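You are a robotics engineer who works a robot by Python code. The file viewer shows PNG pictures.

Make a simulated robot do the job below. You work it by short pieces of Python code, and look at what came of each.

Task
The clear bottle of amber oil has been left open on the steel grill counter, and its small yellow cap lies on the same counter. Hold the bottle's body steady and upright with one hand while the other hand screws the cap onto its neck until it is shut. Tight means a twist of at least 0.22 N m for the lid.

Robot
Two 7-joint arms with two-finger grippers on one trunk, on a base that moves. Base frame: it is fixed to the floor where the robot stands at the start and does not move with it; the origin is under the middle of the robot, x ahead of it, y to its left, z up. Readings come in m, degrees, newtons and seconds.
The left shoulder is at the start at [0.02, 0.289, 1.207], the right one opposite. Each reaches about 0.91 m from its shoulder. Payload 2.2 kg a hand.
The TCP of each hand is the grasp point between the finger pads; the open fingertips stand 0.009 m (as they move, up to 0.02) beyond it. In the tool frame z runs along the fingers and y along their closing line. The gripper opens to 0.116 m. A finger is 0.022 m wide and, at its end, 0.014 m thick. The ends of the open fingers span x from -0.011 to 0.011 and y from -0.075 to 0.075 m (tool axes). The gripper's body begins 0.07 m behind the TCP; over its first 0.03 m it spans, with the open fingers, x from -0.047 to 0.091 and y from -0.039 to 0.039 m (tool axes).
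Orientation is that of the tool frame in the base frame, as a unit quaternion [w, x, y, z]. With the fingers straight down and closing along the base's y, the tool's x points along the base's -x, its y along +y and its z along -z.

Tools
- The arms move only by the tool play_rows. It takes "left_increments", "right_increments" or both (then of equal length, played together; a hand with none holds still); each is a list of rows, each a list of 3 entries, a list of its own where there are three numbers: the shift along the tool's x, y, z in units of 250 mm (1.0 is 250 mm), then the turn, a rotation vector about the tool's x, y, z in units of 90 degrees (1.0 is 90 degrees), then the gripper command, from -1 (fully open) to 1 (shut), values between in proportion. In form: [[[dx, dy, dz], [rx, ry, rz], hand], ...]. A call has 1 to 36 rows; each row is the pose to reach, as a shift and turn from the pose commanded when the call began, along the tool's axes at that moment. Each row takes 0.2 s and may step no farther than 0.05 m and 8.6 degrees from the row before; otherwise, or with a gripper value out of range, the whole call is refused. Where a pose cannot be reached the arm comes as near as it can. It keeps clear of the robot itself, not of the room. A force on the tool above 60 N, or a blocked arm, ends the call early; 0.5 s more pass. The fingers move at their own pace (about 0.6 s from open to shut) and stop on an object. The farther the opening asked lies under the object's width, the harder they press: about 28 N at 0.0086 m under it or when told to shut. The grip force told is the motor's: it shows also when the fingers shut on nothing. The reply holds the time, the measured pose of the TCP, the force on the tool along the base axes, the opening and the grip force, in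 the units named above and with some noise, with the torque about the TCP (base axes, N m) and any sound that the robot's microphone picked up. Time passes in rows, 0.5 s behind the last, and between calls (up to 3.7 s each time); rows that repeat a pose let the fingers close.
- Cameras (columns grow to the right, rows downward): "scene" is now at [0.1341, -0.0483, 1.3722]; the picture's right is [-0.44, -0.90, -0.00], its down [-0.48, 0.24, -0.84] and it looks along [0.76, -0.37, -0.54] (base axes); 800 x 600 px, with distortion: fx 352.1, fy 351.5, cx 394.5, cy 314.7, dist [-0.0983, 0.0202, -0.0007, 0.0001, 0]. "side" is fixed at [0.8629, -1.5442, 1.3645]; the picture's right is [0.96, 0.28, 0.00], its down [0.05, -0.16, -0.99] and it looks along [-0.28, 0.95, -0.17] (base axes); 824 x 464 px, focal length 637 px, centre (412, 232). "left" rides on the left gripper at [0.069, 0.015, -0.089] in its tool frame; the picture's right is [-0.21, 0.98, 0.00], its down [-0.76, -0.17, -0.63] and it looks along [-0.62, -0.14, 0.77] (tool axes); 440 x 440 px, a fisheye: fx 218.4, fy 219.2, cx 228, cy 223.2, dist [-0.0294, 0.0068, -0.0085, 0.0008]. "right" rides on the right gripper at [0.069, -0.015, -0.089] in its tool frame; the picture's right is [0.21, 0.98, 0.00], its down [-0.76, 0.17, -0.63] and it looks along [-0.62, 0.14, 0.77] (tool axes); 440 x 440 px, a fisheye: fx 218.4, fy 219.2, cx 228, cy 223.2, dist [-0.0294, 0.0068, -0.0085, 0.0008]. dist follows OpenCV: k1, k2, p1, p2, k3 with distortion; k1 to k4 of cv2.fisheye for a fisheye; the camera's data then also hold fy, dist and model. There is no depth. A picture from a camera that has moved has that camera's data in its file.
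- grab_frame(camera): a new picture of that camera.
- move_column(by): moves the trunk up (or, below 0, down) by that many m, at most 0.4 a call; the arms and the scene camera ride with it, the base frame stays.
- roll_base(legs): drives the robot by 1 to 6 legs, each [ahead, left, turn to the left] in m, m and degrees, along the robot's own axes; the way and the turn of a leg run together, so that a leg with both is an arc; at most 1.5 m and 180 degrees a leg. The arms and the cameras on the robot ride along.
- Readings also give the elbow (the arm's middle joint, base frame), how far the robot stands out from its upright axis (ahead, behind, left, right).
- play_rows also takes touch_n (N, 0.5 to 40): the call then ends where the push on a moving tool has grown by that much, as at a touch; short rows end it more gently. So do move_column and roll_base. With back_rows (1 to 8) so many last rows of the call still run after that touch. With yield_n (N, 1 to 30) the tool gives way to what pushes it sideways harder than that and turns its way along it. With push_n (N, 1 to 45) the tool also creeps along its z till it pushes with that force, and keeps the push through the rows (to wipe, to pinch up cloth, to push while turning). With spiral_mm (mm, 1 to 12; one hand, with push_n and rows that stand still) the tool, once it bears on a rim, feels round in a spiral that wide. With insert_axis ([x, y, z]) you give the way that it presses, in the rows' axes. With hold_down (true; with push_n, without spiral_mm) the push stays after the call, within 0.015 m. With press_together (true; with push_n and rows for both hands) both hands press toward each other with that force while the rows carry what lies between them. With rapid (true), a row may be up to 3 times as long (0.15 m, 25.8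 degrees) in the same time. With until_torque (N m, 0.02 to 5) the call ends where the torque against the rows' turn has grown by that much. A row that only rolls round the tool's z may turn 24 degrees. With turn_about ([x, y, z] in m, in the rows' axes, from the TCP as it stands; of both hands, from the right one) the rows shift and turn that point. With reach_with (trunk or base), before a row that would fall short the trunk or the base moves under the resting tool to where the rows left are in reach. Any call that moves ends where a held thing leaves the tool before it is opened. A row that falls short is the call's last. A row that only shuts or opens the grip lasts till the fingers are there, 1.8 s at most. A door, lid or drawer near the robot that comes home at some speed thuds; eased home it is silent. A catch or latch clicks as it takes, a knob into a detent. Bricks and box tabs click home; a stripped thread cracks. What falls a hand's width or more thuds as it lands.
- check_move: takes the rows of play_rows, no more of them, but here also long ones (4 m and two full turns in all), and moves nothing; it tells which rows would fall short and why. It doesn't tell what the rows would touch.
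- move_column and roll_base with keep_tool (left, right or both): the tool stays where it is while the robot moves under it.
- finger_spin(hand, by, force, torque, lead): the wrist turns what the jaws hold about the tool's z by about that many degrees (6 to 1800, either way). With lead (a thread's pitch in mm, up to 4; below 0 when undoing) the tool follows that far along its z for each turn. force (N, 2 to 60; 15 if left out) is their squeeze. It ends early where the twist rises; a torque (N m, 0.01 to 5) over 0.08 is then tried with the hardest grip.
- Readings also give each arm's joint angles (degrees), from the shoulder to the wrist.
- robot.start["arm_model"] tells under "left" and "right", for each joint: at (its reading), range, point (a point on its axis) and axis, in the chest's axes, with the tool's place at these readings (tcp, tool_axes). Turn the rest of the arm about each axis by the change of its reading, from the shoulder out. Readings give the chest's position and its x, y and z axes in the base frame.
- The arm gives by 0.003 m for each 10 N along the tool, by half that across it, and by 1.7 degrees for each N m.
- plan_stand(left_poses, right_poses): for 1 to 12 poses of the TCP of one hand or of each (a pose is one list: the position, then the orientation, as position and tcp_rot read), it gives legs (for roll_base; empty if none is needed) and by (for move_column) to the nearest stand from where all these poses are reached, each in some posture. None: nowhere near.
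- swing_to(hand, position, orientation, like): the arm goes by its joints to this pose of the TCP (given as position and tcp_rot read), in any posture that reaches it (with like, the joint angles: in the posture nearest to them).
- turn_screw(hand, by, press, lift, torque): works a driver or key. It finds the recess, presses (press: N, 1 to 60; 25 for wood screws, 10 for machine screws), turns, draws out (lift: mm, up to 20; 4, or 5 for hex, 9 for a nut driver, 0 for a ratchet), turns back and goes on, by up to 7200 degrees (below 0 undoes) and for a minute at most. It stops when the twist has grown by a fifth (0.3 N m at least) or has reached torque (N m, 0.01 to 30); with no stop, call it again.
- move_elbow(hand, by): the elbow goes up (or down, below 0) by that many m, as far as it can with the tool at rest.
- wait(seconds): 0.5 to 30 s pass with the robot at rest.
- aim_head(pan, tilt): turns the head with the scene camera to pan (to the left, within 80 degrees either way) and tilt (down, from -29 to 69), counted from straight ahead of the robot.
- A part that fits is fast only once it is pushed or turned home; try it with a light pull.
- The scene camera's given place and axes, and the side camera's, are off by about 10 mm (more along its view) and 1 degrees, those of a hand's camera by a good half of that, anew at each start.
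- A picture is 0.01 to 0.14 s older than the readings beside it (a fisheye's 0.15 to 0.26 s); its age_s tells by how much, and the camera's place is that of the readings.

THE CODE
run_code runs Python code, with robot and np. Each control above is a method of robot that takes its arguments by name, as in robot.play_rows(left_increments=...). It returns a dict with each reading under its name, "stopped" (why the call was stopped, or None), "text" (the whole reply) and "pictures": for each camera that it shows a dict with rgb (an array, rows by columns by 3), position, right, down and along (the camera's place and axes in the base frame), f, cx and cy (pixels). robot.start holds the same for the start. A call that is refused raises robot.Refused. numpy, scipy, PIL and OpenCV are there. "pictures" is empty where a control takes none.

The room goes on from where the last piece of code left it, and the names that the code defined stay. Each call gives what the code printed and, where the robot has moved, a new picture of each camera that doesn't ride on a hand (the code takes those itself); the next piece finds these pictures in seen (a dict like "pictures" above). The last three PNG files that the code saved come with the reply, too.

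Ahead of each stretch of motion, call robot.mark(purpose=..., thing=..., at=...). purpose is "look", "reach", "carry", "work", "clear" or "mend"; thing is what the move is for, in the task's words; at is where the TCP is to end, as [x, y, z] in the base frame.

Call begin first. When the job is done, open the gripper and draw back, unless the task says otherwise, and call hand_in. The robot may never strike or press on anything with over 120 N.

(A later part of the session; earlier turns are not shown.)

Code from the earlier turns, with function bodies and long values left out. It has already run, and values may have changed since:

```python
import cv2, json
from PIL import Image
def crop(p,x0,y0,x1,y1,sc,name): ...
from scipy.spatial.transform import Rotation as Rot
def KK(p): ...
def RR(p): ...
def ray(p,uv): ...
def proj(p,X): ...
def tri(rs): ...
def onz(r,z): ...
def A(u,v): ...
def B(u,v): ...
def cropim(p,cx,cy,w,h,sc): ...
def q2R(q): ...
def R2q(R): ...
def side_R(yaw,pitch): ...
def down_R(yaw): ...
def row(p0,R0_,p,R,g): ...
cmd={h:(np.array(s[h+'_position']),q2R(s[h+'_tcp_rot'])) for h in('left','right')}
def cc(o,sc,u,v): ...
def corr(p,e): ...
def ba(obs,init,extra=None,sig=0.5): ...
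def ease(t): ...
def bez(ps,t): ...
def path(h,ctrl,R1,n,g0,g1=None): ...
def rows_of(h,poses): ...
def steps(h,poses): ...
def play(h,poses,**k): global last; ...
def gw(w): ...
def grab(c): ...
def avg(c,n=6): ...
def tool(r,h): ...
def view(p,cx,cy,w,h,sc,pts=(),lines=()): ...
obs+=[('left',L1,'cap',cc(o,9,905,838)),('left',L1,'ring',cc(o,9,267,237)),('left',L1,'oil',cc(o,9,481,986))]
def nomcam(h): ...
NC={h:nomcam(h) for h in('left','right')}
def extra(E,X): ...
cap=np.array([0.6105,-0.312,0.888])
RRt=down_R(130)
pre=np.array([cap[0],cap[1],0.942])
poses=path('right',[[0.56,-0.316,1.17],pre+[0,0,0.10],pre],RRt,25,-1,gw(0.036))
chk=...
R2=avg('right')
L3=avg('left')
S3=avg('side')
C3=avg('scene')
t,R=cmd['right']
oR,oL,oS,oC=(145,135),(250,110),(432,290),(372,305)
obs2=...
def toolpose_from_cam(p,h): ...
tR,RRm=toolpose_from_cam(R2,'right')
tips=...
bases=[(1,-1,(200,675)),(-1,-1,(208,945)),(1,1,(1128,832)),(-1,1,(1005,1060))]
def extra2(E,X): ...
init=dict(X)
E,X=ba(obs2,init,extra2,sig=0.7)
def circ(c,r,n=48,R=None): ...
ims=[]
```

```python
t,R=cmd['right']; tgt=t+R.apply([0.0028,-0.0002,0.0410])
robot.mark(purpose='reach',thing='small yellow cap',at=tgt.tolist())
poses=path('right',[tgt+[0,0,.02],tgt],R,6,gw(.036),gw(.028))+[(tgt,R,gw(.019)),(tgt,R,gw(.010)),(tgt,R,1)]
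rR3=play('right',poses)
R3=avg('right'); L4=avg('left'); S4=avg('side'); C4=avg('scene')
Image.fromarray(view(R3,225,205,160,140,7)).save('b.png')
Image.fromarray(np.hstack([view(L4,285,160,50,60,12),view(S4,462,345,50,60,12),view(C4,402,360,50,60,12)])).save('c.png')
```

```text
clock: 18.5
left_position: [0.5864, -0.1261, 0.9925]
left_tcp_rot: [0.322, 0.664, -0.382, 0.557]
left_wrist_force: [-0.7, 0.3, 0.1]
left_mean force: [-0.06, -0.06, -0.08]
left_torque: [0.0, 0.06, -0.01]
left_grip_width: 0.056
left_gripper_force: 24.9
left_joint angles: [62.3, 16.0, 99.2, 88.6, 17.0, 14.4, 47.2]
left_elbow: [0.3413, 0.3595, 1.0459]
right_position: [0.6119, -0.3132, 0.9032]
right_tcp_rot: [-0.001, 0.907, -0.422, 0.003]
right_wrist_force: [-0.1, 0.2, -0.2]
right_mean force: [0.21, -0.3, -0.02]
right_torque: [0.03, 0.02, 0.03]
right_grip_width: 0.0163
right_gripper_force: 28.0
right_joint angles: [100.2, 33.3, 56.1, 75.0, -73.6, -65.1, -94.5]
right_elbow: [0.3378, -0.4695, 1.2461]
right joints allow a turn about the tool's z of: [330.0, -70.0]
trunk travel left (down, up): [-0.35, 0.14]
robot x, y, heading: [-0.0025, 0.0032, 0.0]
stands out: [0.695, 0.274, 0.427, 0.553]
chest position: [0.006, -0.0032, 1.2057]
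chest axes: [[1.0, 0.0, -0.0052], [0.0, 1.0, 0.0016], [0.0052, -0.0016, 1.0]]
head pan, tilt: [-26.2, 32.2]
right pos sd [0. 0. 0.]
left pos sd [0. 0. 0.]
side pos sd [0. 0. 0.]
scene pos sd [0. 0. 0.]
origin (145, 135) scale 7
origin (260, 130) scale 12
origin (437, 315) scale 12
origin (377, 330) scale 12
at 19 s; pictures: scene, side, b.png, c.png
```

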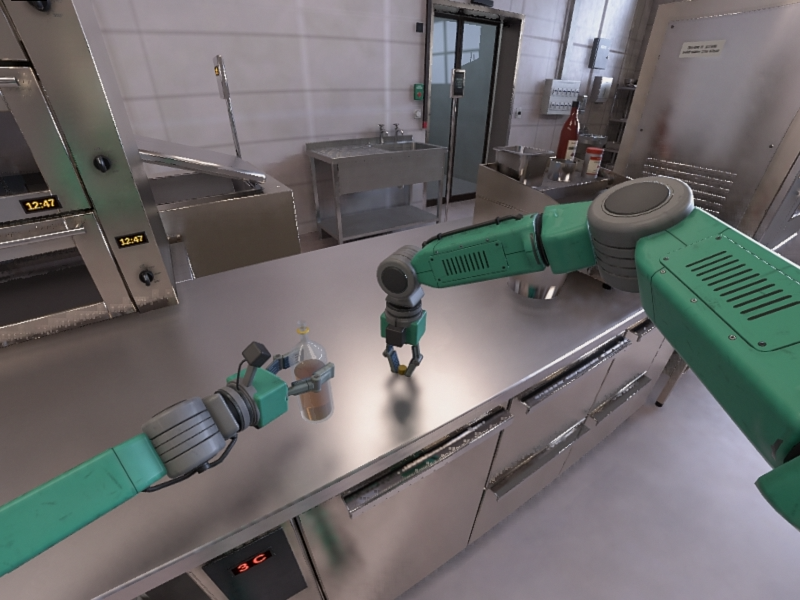

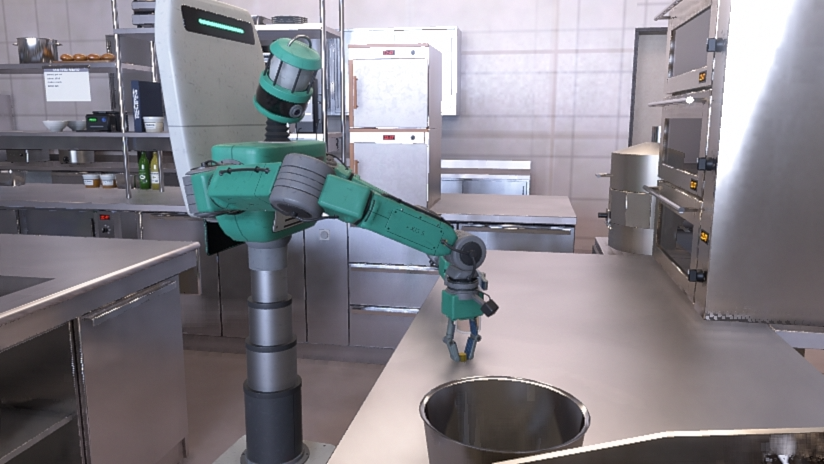

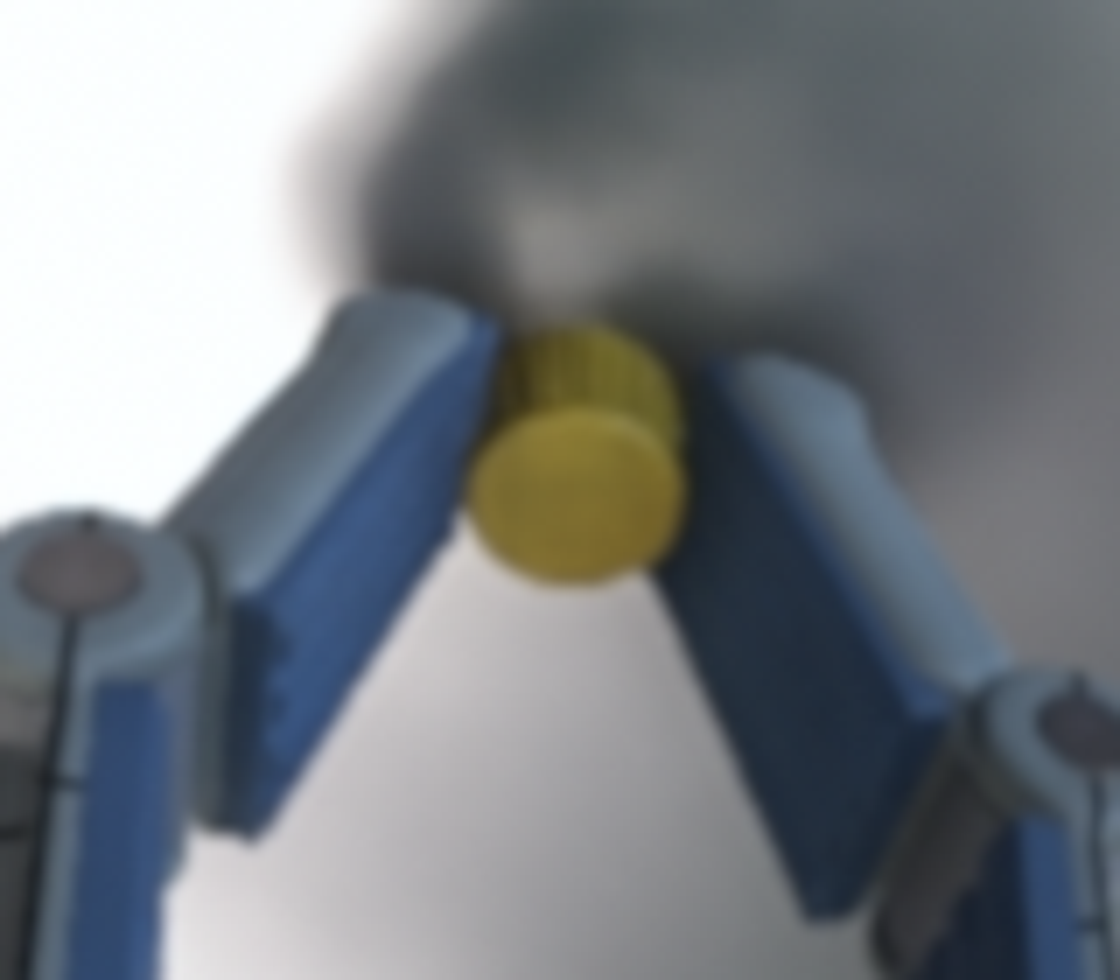

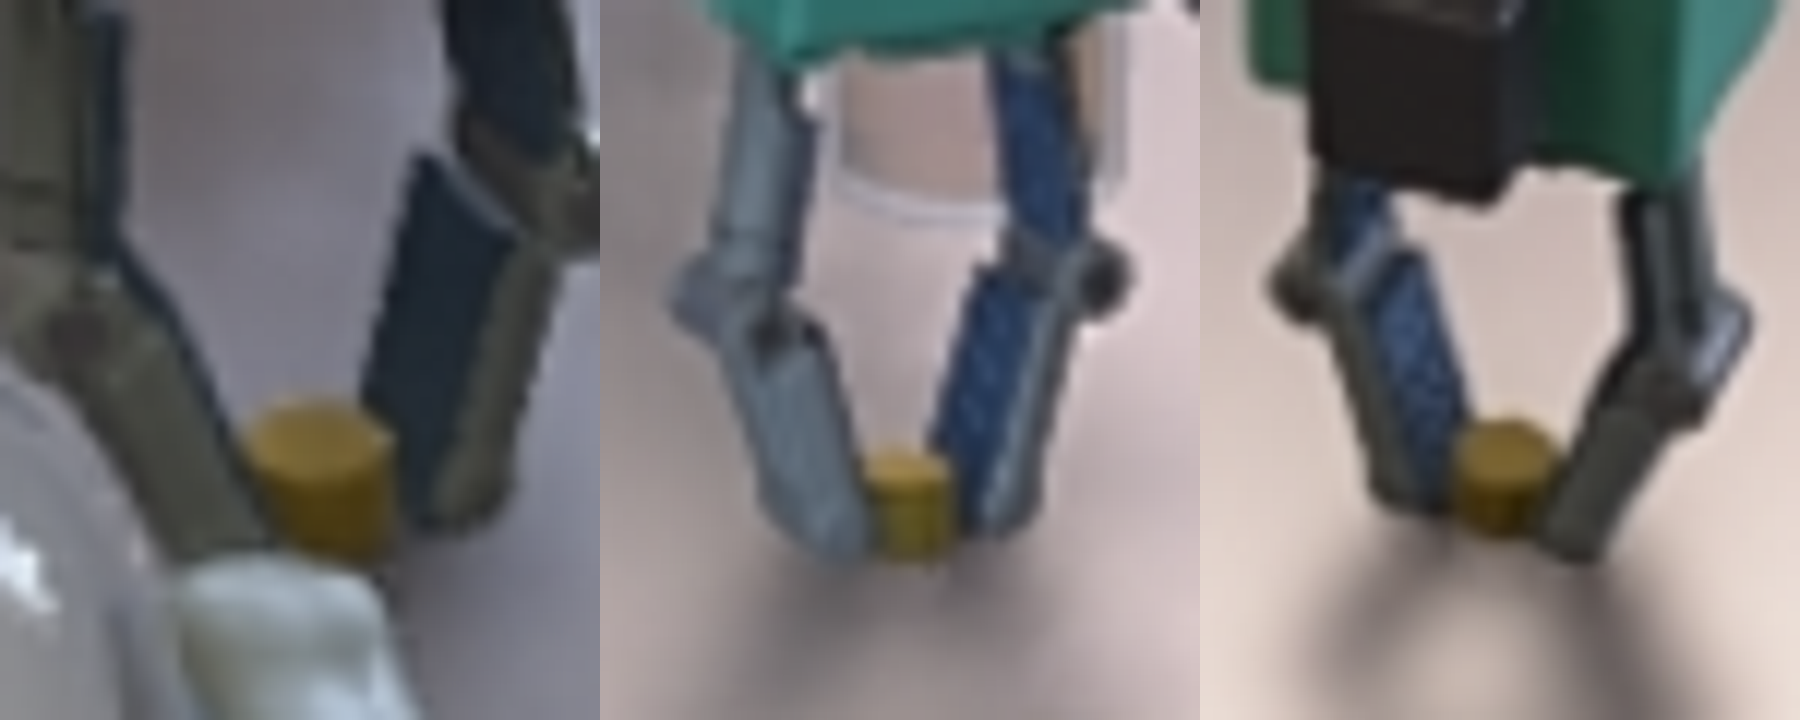

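```python
q=corr(L4,E['left']); rg=X['ring']
a=view(L4,182,95,80,110,10,lines=[proj(q,circ(rg,.0085)),proj(q,circ(rg+[0,0,.0135],.0058))])
b=view(L4,182,95,80,110,10)
Image.fromarray(np.hstack([a,b])).save('a.png')
ls=[circ(np.r_[rg[:2],z],r_) for z,r_ in((.8787,.029),(.9835,.026),(rg[2],.0085),(1.076,.0058))]
Image.fromarray(np.hstack([view(L4,220,190,160,300,3,lines=[proj(q,l) for l in ls]),view(C4,311,372,70,100,9,lines=[proj(corr(C4,E['scene']),l) for l in ls])])).save('b.png')
```

```text
origin (142, 40) scale 10
origin (142, 40) scale 10
origin (140, 40) scale 3
origin (276, 322) scale 9
at 19 s; pictures: a.png, b.png
```

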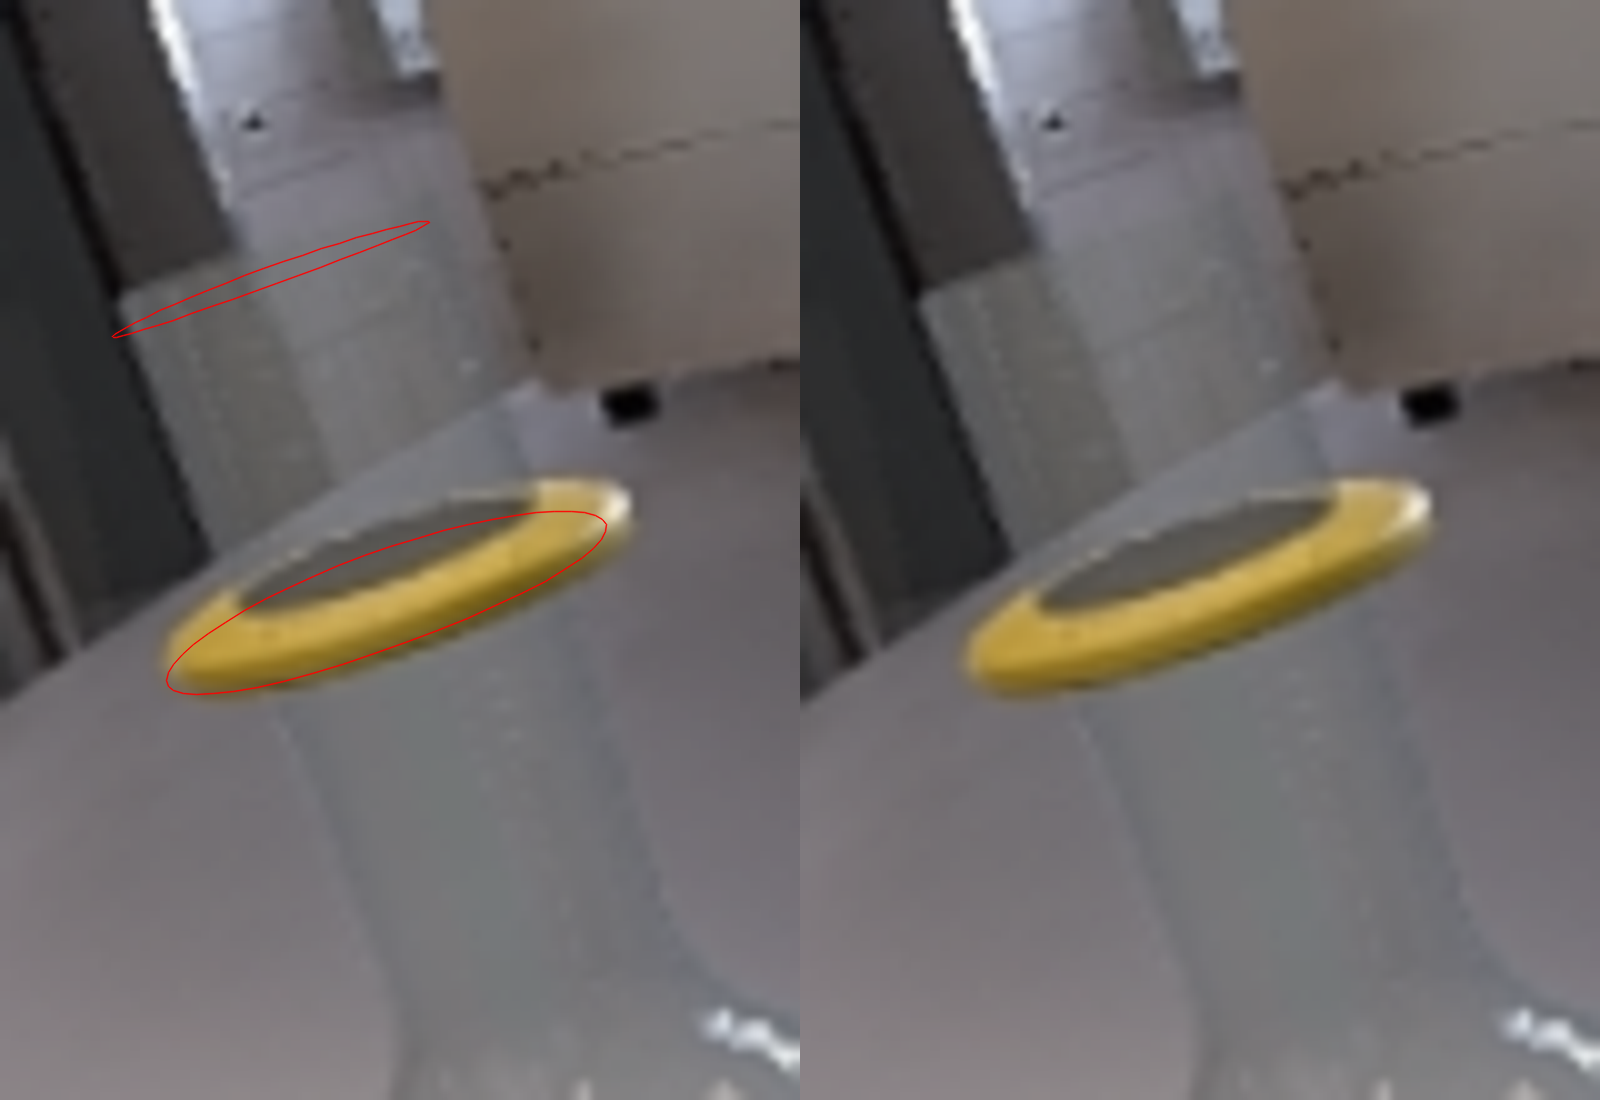

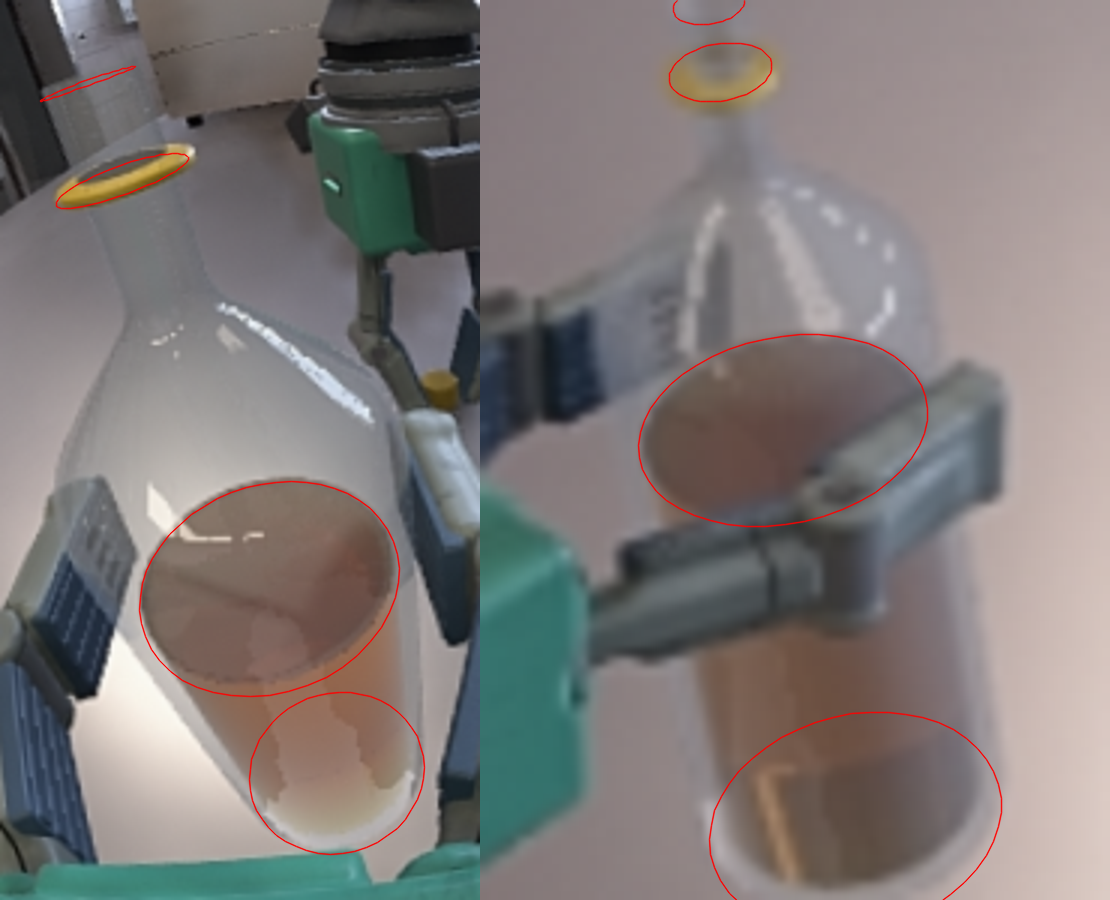

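```python
t,R=cmd['right']; hov=np.array([0.5857,-0.1270,1.1055])
poses=path('right',[t+[0,0,0.16],[0.606,-0.27,1.19],hov+[0,0,0.06],hov],R,18,1)
print(steps('right',poses))
for p,_,_ in poses: print(p,round(np.linalg.norm(p[:2]-hov[:2]),3))
assert all(p[2]>1.105 or np.linalg.norm(p[:2]-hov[:2])>0.11 for p,_,_ in poses)
robot.mark(purpose='carry',thing='small yellow cap',at=[0.5857,-0.127,1.092])
rR4=play('right',poses)
def looks():
    global Rn,Ln,Sn,Cn
    Rn=avg('right'); Ln=avg('left'); Sn=avg('side'); Cn=avg('scene')
    Image.fromarray(view(Ln,172,62,140,124,9)).save('a.png')
    Image.fromarray(view(Rn,227,190,100,100,10)).save('b.png')
    Image.fromarray(np.hstack([view(Sn,469,245,50,60,14),view(Cn,301,320,50,60,14)])).save('c.png')
    return Rn,Ln,Sn,Cn
R5,L5,S5,C5=looks()
```

```text
(np.float64(0.03622308367845248), np.float64(0.0))
[ 0.6124 -0.314   0.9067] 0.189
[ 0.6124 -0.3137  0.9227] 0.189
[ 0.6122 -0.3125  0.9472] 0.187
[ 0.6118 -0.3094  0.9779] 0.184
[ 0.6109 -0.3035  1.0121] 0.178
[ 0.6095 -0.2938  1.047 ] 0.168
[ 0.6075 -0.2796  1.0795] 0.154
[ 0.6048 -0.2611  1.1073] 0.135
[ 0.6017 -0.2391  1.1283] 0.113
[ 0.5982 -0.215   1.1416] 0.089
[ 0.5948 -0.191   1.1473] 0.065
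[ 0.5917 -0.1691  1.1463] 0.043
[ 0.5892 -0.1514  1.1403] 0.025
[ 0.5874 -0.1388  1.1315] 0.012
[ 0.5863 -0.1313  1.1219] 0.004
[ 0.5858 -0.128   1.1135] 0.001
[ 0.5857 -0.1271  1.1076] 0.0
[ 0.5857 -0.127   1.1055] 0.0
clock: 22.6
left_position: [0.5864, -0.1259, 0.9925]
left_tcp_rot: [0.322, 0.663, -0.381, 0.558]
left_wrist_force: [-0.4, -0.3, -0.3]
left_torque: [-0.05, 0.01, 0.02]
left_grip_width: 0.056
left_gripper_force: 24.6
left_joint angles: [62.3, 15.9, 99.2, 88.6, 16.9, 14.5, 47.2]
left_elbow: [0.3401, 0.3582, 1.044]
right_position: [0.5871, -0.1255, 1.1073]
right_tcp_rot: [-0.001, 0.907, -0.422, 0.003]
right_wrist_force: [0.3, 0.0, -0.1]
right_torque: [0.02, 0.01, 0.0]
right_grip_width: 0.0163
right_gripper_force: 27.7
right_joint angles: [116.3, 16.9, 65.2, 75.4, -61.7, -81.4, -79.3]
right_elbow: [0.3447, -0.3641, 1.3525]
right joints allow a turn about the tool's z of: [290.0, -90.0]
trunk travel left (down, up): [-0.35, 0.14]
robot x, y, heading: [-0.0025, 0.0032, 0.0]
stands out: [0.668, 0.274, 0.427, 0.451]
chest position: [0.0067, -0.001, 1.2057]
chest axes: [[1.0, 0.0, -0.0052], [0.0, 1.0, 0.0007], [0.0052, -0.0007, 1.0]]
head pan, tilt: [-26.2, 32.2]
right pos sd [0. 0. 0.]
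left pos sd [0. 0. 0.]
side pos sd [0. 0. 0.]
scene pos sd [0. 0. 0.]
origin (102, 0) scale 9
origin (177, 140) scale 10
origin (444, 215) scale 14
origin (276, 290) scale 14
at 23 s; pictures: scene, side, a.png, b.png, c.png
```

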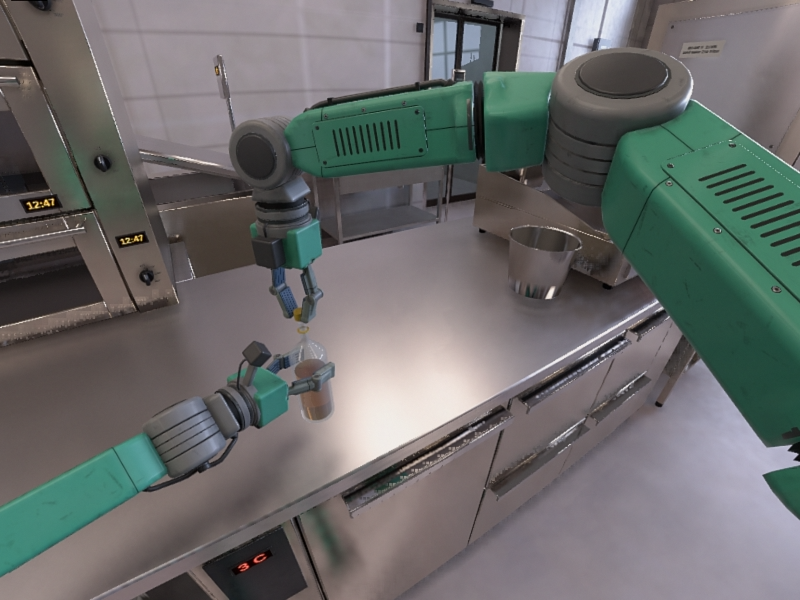

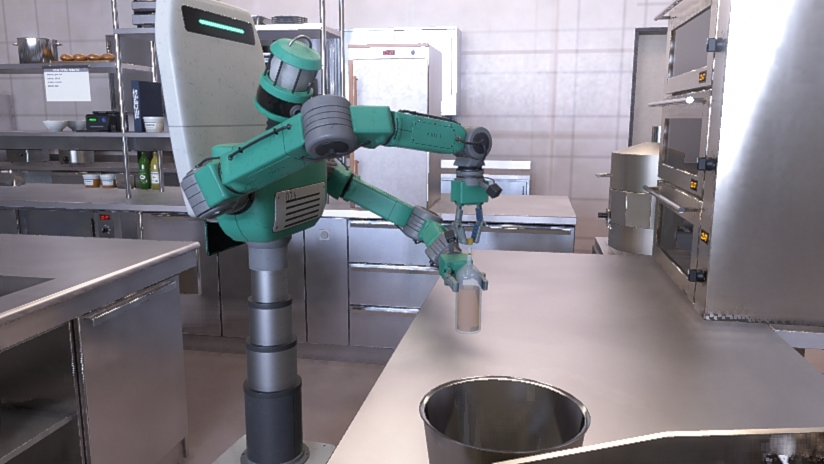

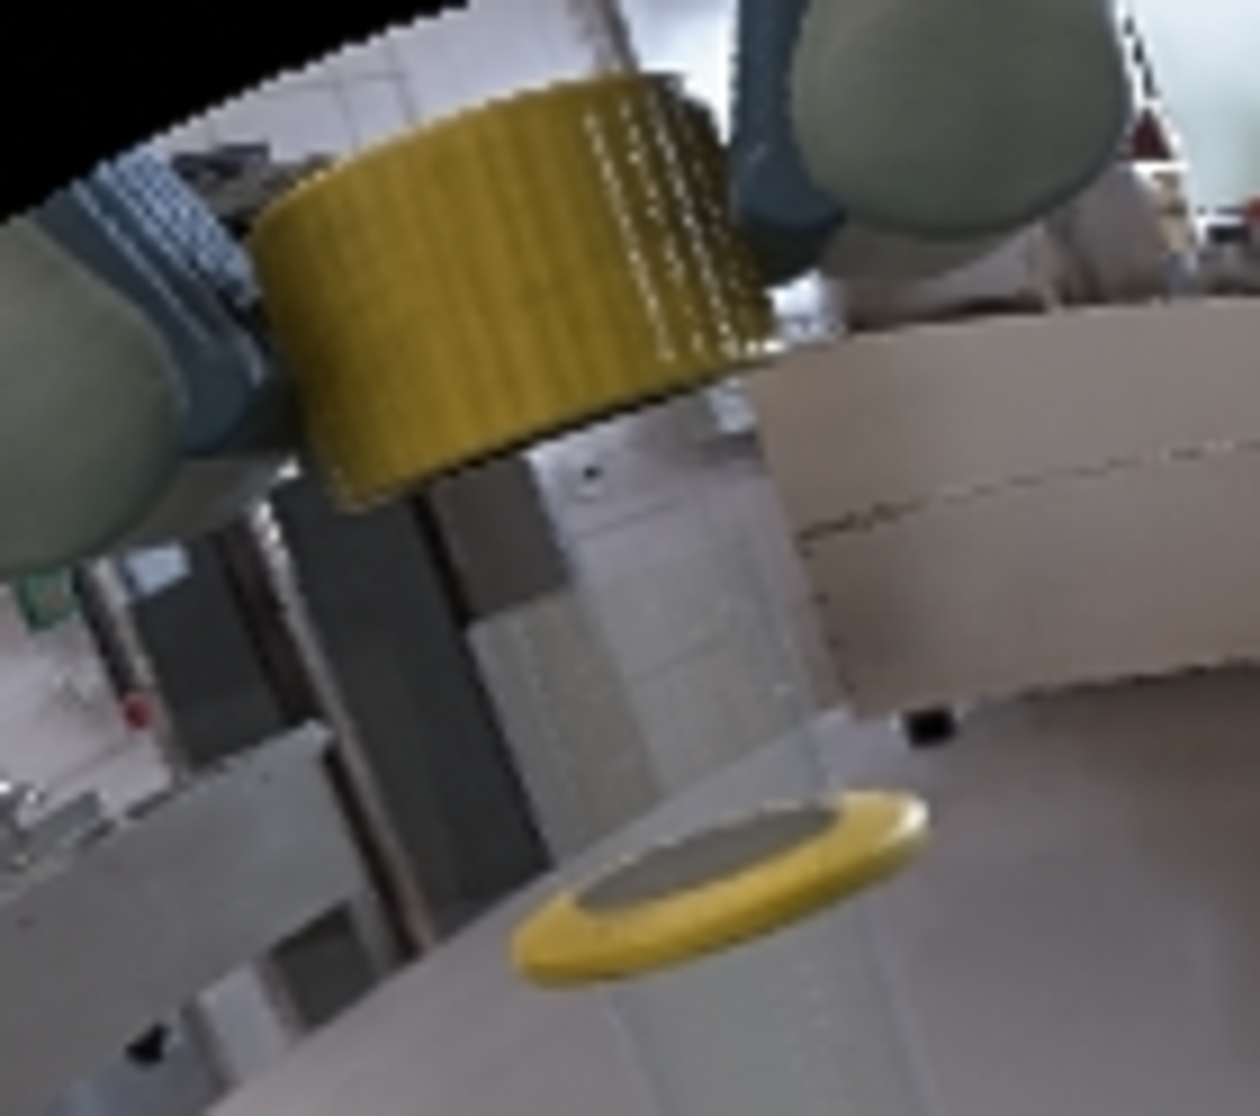

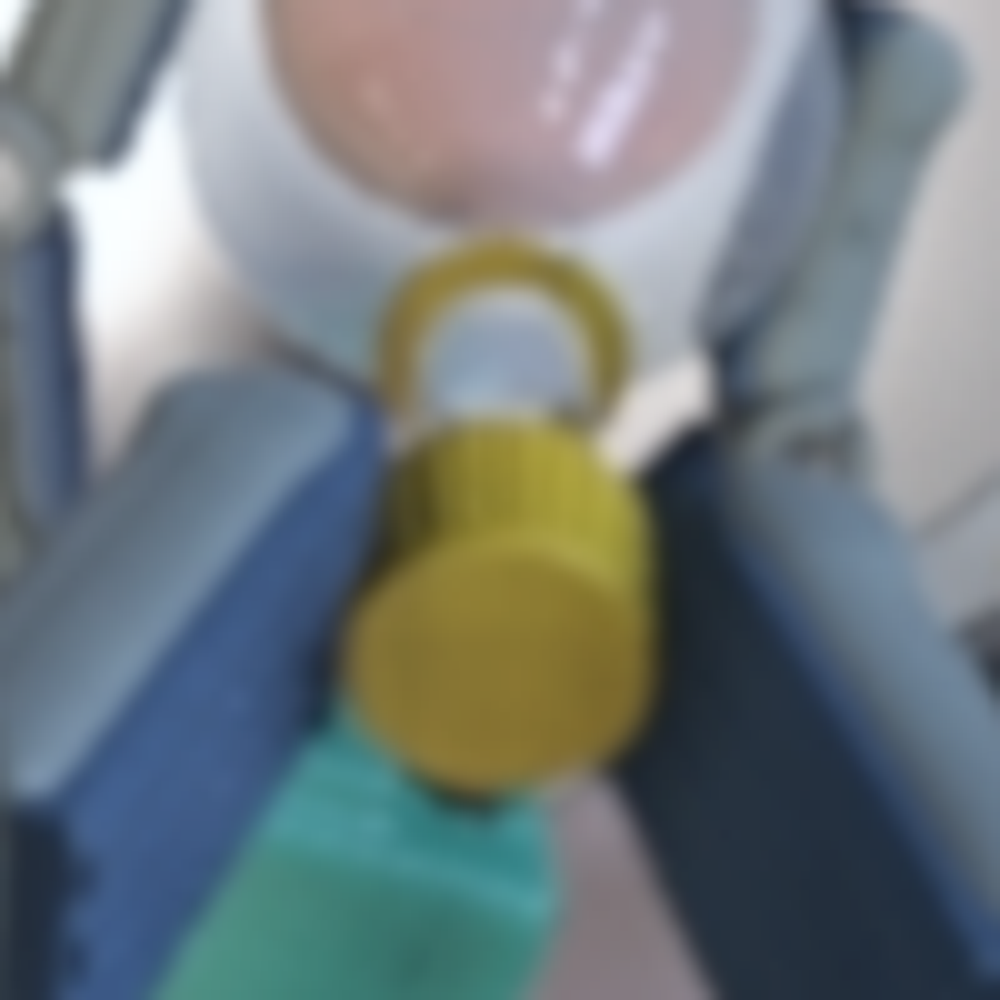

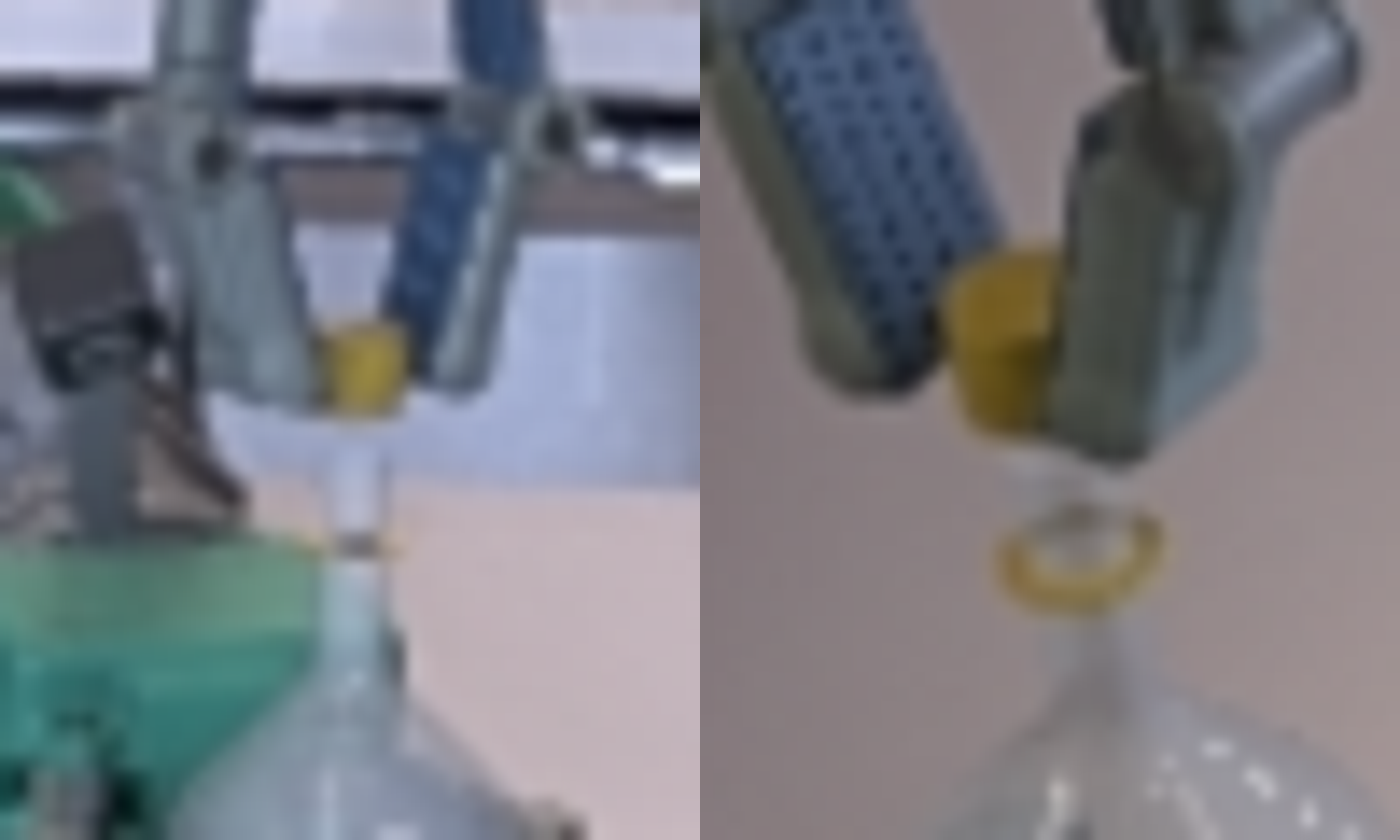

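```python
def rect(p,c,center,half=(0.022,0.028),res=0.00005,plane='v',grid=True):
    q=corr(p,E[c]); center=np.array(center); d=center-q['position']; d[2]=0; d/=np.linalg.norm(d)
    ex=np.cross(d,[0,0,1]); ey=np.array([0,0,-1.]) if plane=='v' else -d
    xs=np.arange(-half[0],half[0],res); ys=np.arange(-half[1],half[1],res); gx,gy=np.meshgrid(xs,ys)
    W=center+gx[...,None]*ex+gy[...,None]*ey; uv=proj(q,W.reshape(-1,3)).reshape(gx.shape+(2,)).astype(np.float32)
    im=cv2.remap(p['rgb'],uv[...,0],uv[...,1],cv2.INTER_CUBIC)
    if grid:
        cv2.line(im,(len(xs)//2,0),(len(xs)//2,len(ys)),(255,0,0),1); cv2.line(im,(0,len(ys)//2),(len(xs),len(ys)//2),(255,0,0),1)
    return im
qL,qR=corr(L5,E['left']),corr(R5,E['right'])
ring,e=tri([ray(qL,cc((102,0),9,721,884)),ray(qR,cc((177,140),10,505,362))]); print(ring,e)
a=rect(L5,'left',[ring[0],ring[1],1.078])
Image.fromarray(a).save('a.png')
Image.fromarray(np.hstack([rect(R5,'right',[ring[0],ring[1],z],half=(.015,.015),plane='h') for z in(ring[2],1.084,1.0975)])).save('b.png')
print(toolpose_from_cam(R5,'right')[0], tool(rR4,'right')[1].apply([0,0,1]))
```

```text
[ 0.5874 -0.1272  1.0622] [0.001, 0.001]
[ 0.5871 -0.1255  1.1079] [ 0.0063 -0.0007 -1.    ]
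at 23 s; pictures: a.png, b.png
```

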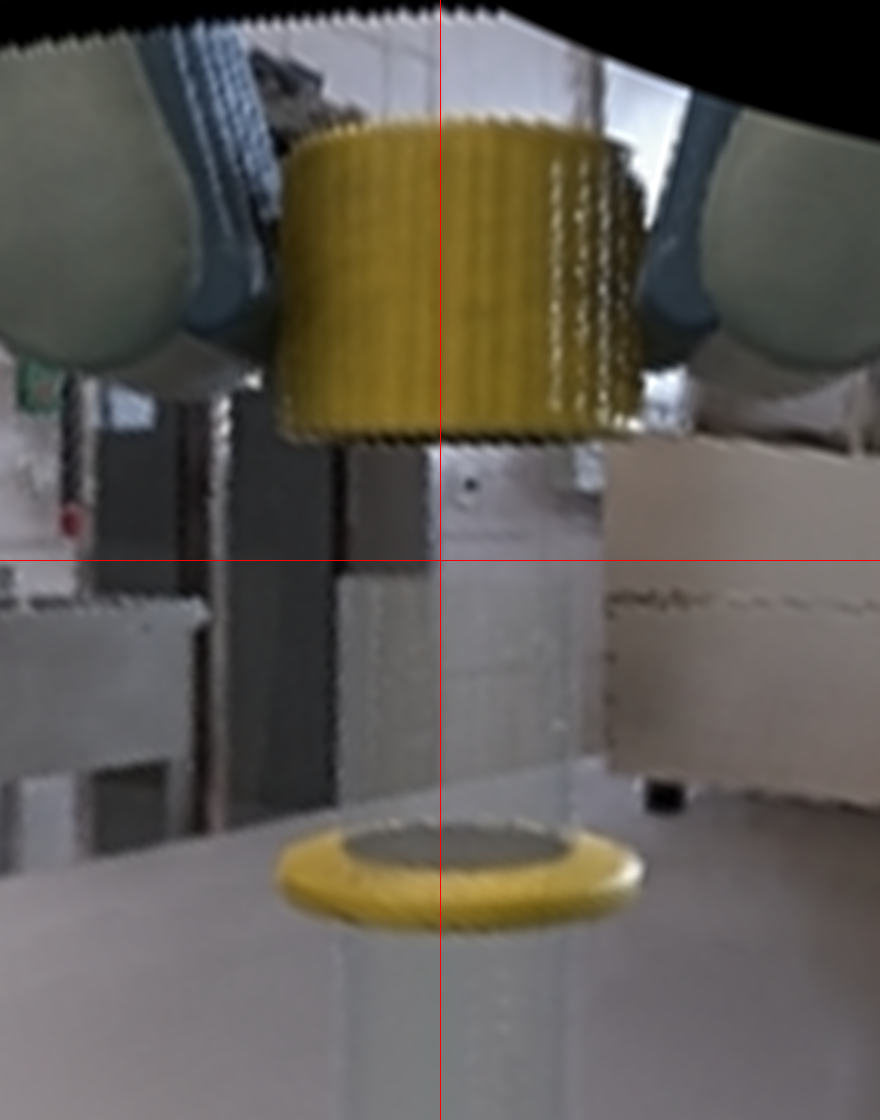

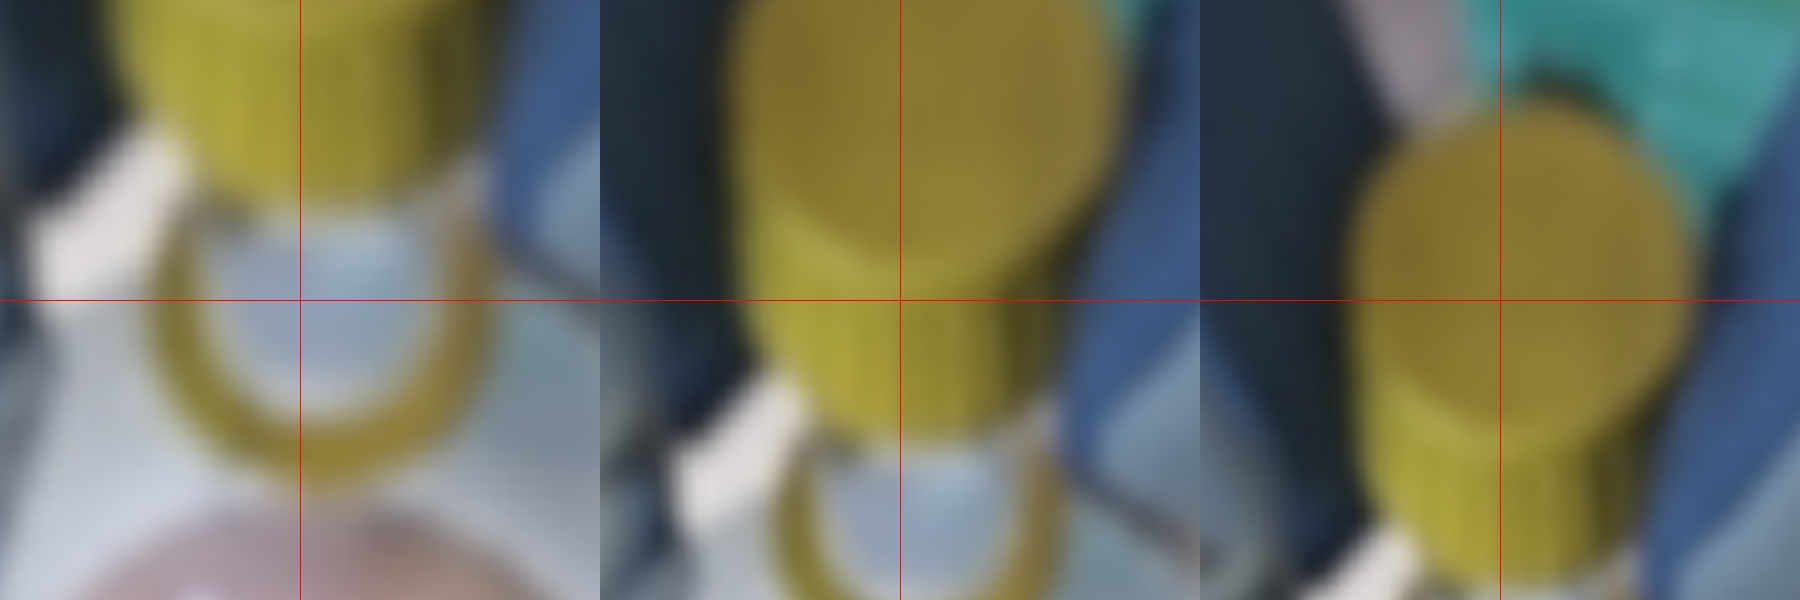

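```python
t,R=cmd['right']; dxy=np.array([0.75,-0.66,0])*0.0017
ds=[.002,.004,.006,.0075,.009,.0105,.012,.013,.014,.015,.016,.017,.018,.019]
poses=[(t+dxy*min(1,(i+1)/2)-[0,0,d],R,1) for i,d in enumerate(ds)]
robot.mark(purpose='carry',thing='small yellow cap',at=(t+dxy-[0,0,.015]).tolist())
rR5=play('right',poses,touch_n=2.5)
R6,L6,S6,C6=looks()
Image.fromarray(rect(L6,'left',[ring[0],ring[1],1.078])).save('a.png')
```

```text
clock: 25.6
left_position: [0.5862, -0.1257, 0.9926]
left_tcp_rot: [0.322, 0.661, -0.381, 0.56]
left_wrist_force: [-1.5, 0.0, -0.6]
left_torque: [-0.07, -0.1, 0.02]
left_grip_width: 0.056
left_gripper_force: 24.2
left_joint angles: [62.1, 15.9, 99.4, 88.6, 16.6, 14.4, 47.1]
left_elbow: [0.3393, 0.3616, 1.0426]
right_position: [0.5857, -0.1266, 1.0936]
right_tcp_rot: [-0.001, 0.907, -0.422, 0.003]
right_wrist_force: [1.6, -0.2, -0.2]
right_torque: [0.0, 0.0, 0.03]
right_grip_width: 0.0163
right_gripper_force: 27.8
right_joint angles: [115.6, 17.0, 64.3, 76.1, -62.2, -79.9, -79.1]
right_elbow: [0.3471, -0.3679, 1.347]
right joints allow a turn about the tool's z of: [290.0, -90.0]
trunk travel left (down, up): [-0.35, 0.14]
robot x, y, heading: [-0.0025, 0.0032, 0.0]
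stands out: [0.669, 0.274, 0.427, 0.451]
chest position: [0.0067, -0.0009, 1.2056]
chest axes: [[1.0, 0.0, -0.0052], [0.0, 1.0, 0.0006], [0.0052, -0.0006, 1.0]]
head pan, tilt: [-26.2, 32.2]
stopped in row 12 (right hand): the force on the tool changed by as much as was asked; the commanded pose now lies on the row's line, as far along as the tool got
right pos sd [0. 0. 0.]
left pos sd [0. 0. 0.]
side pos sd [0. 0. 0.]
scene pos sd [0. 0. 0.]
origin (102, 0) scale 9
origin (177, 140) scale 10
origin (444, 215) scale 14
origin (276, 290) scale 14
at 26 s; pictures: scene, side, b.png, c.png, a.png
```

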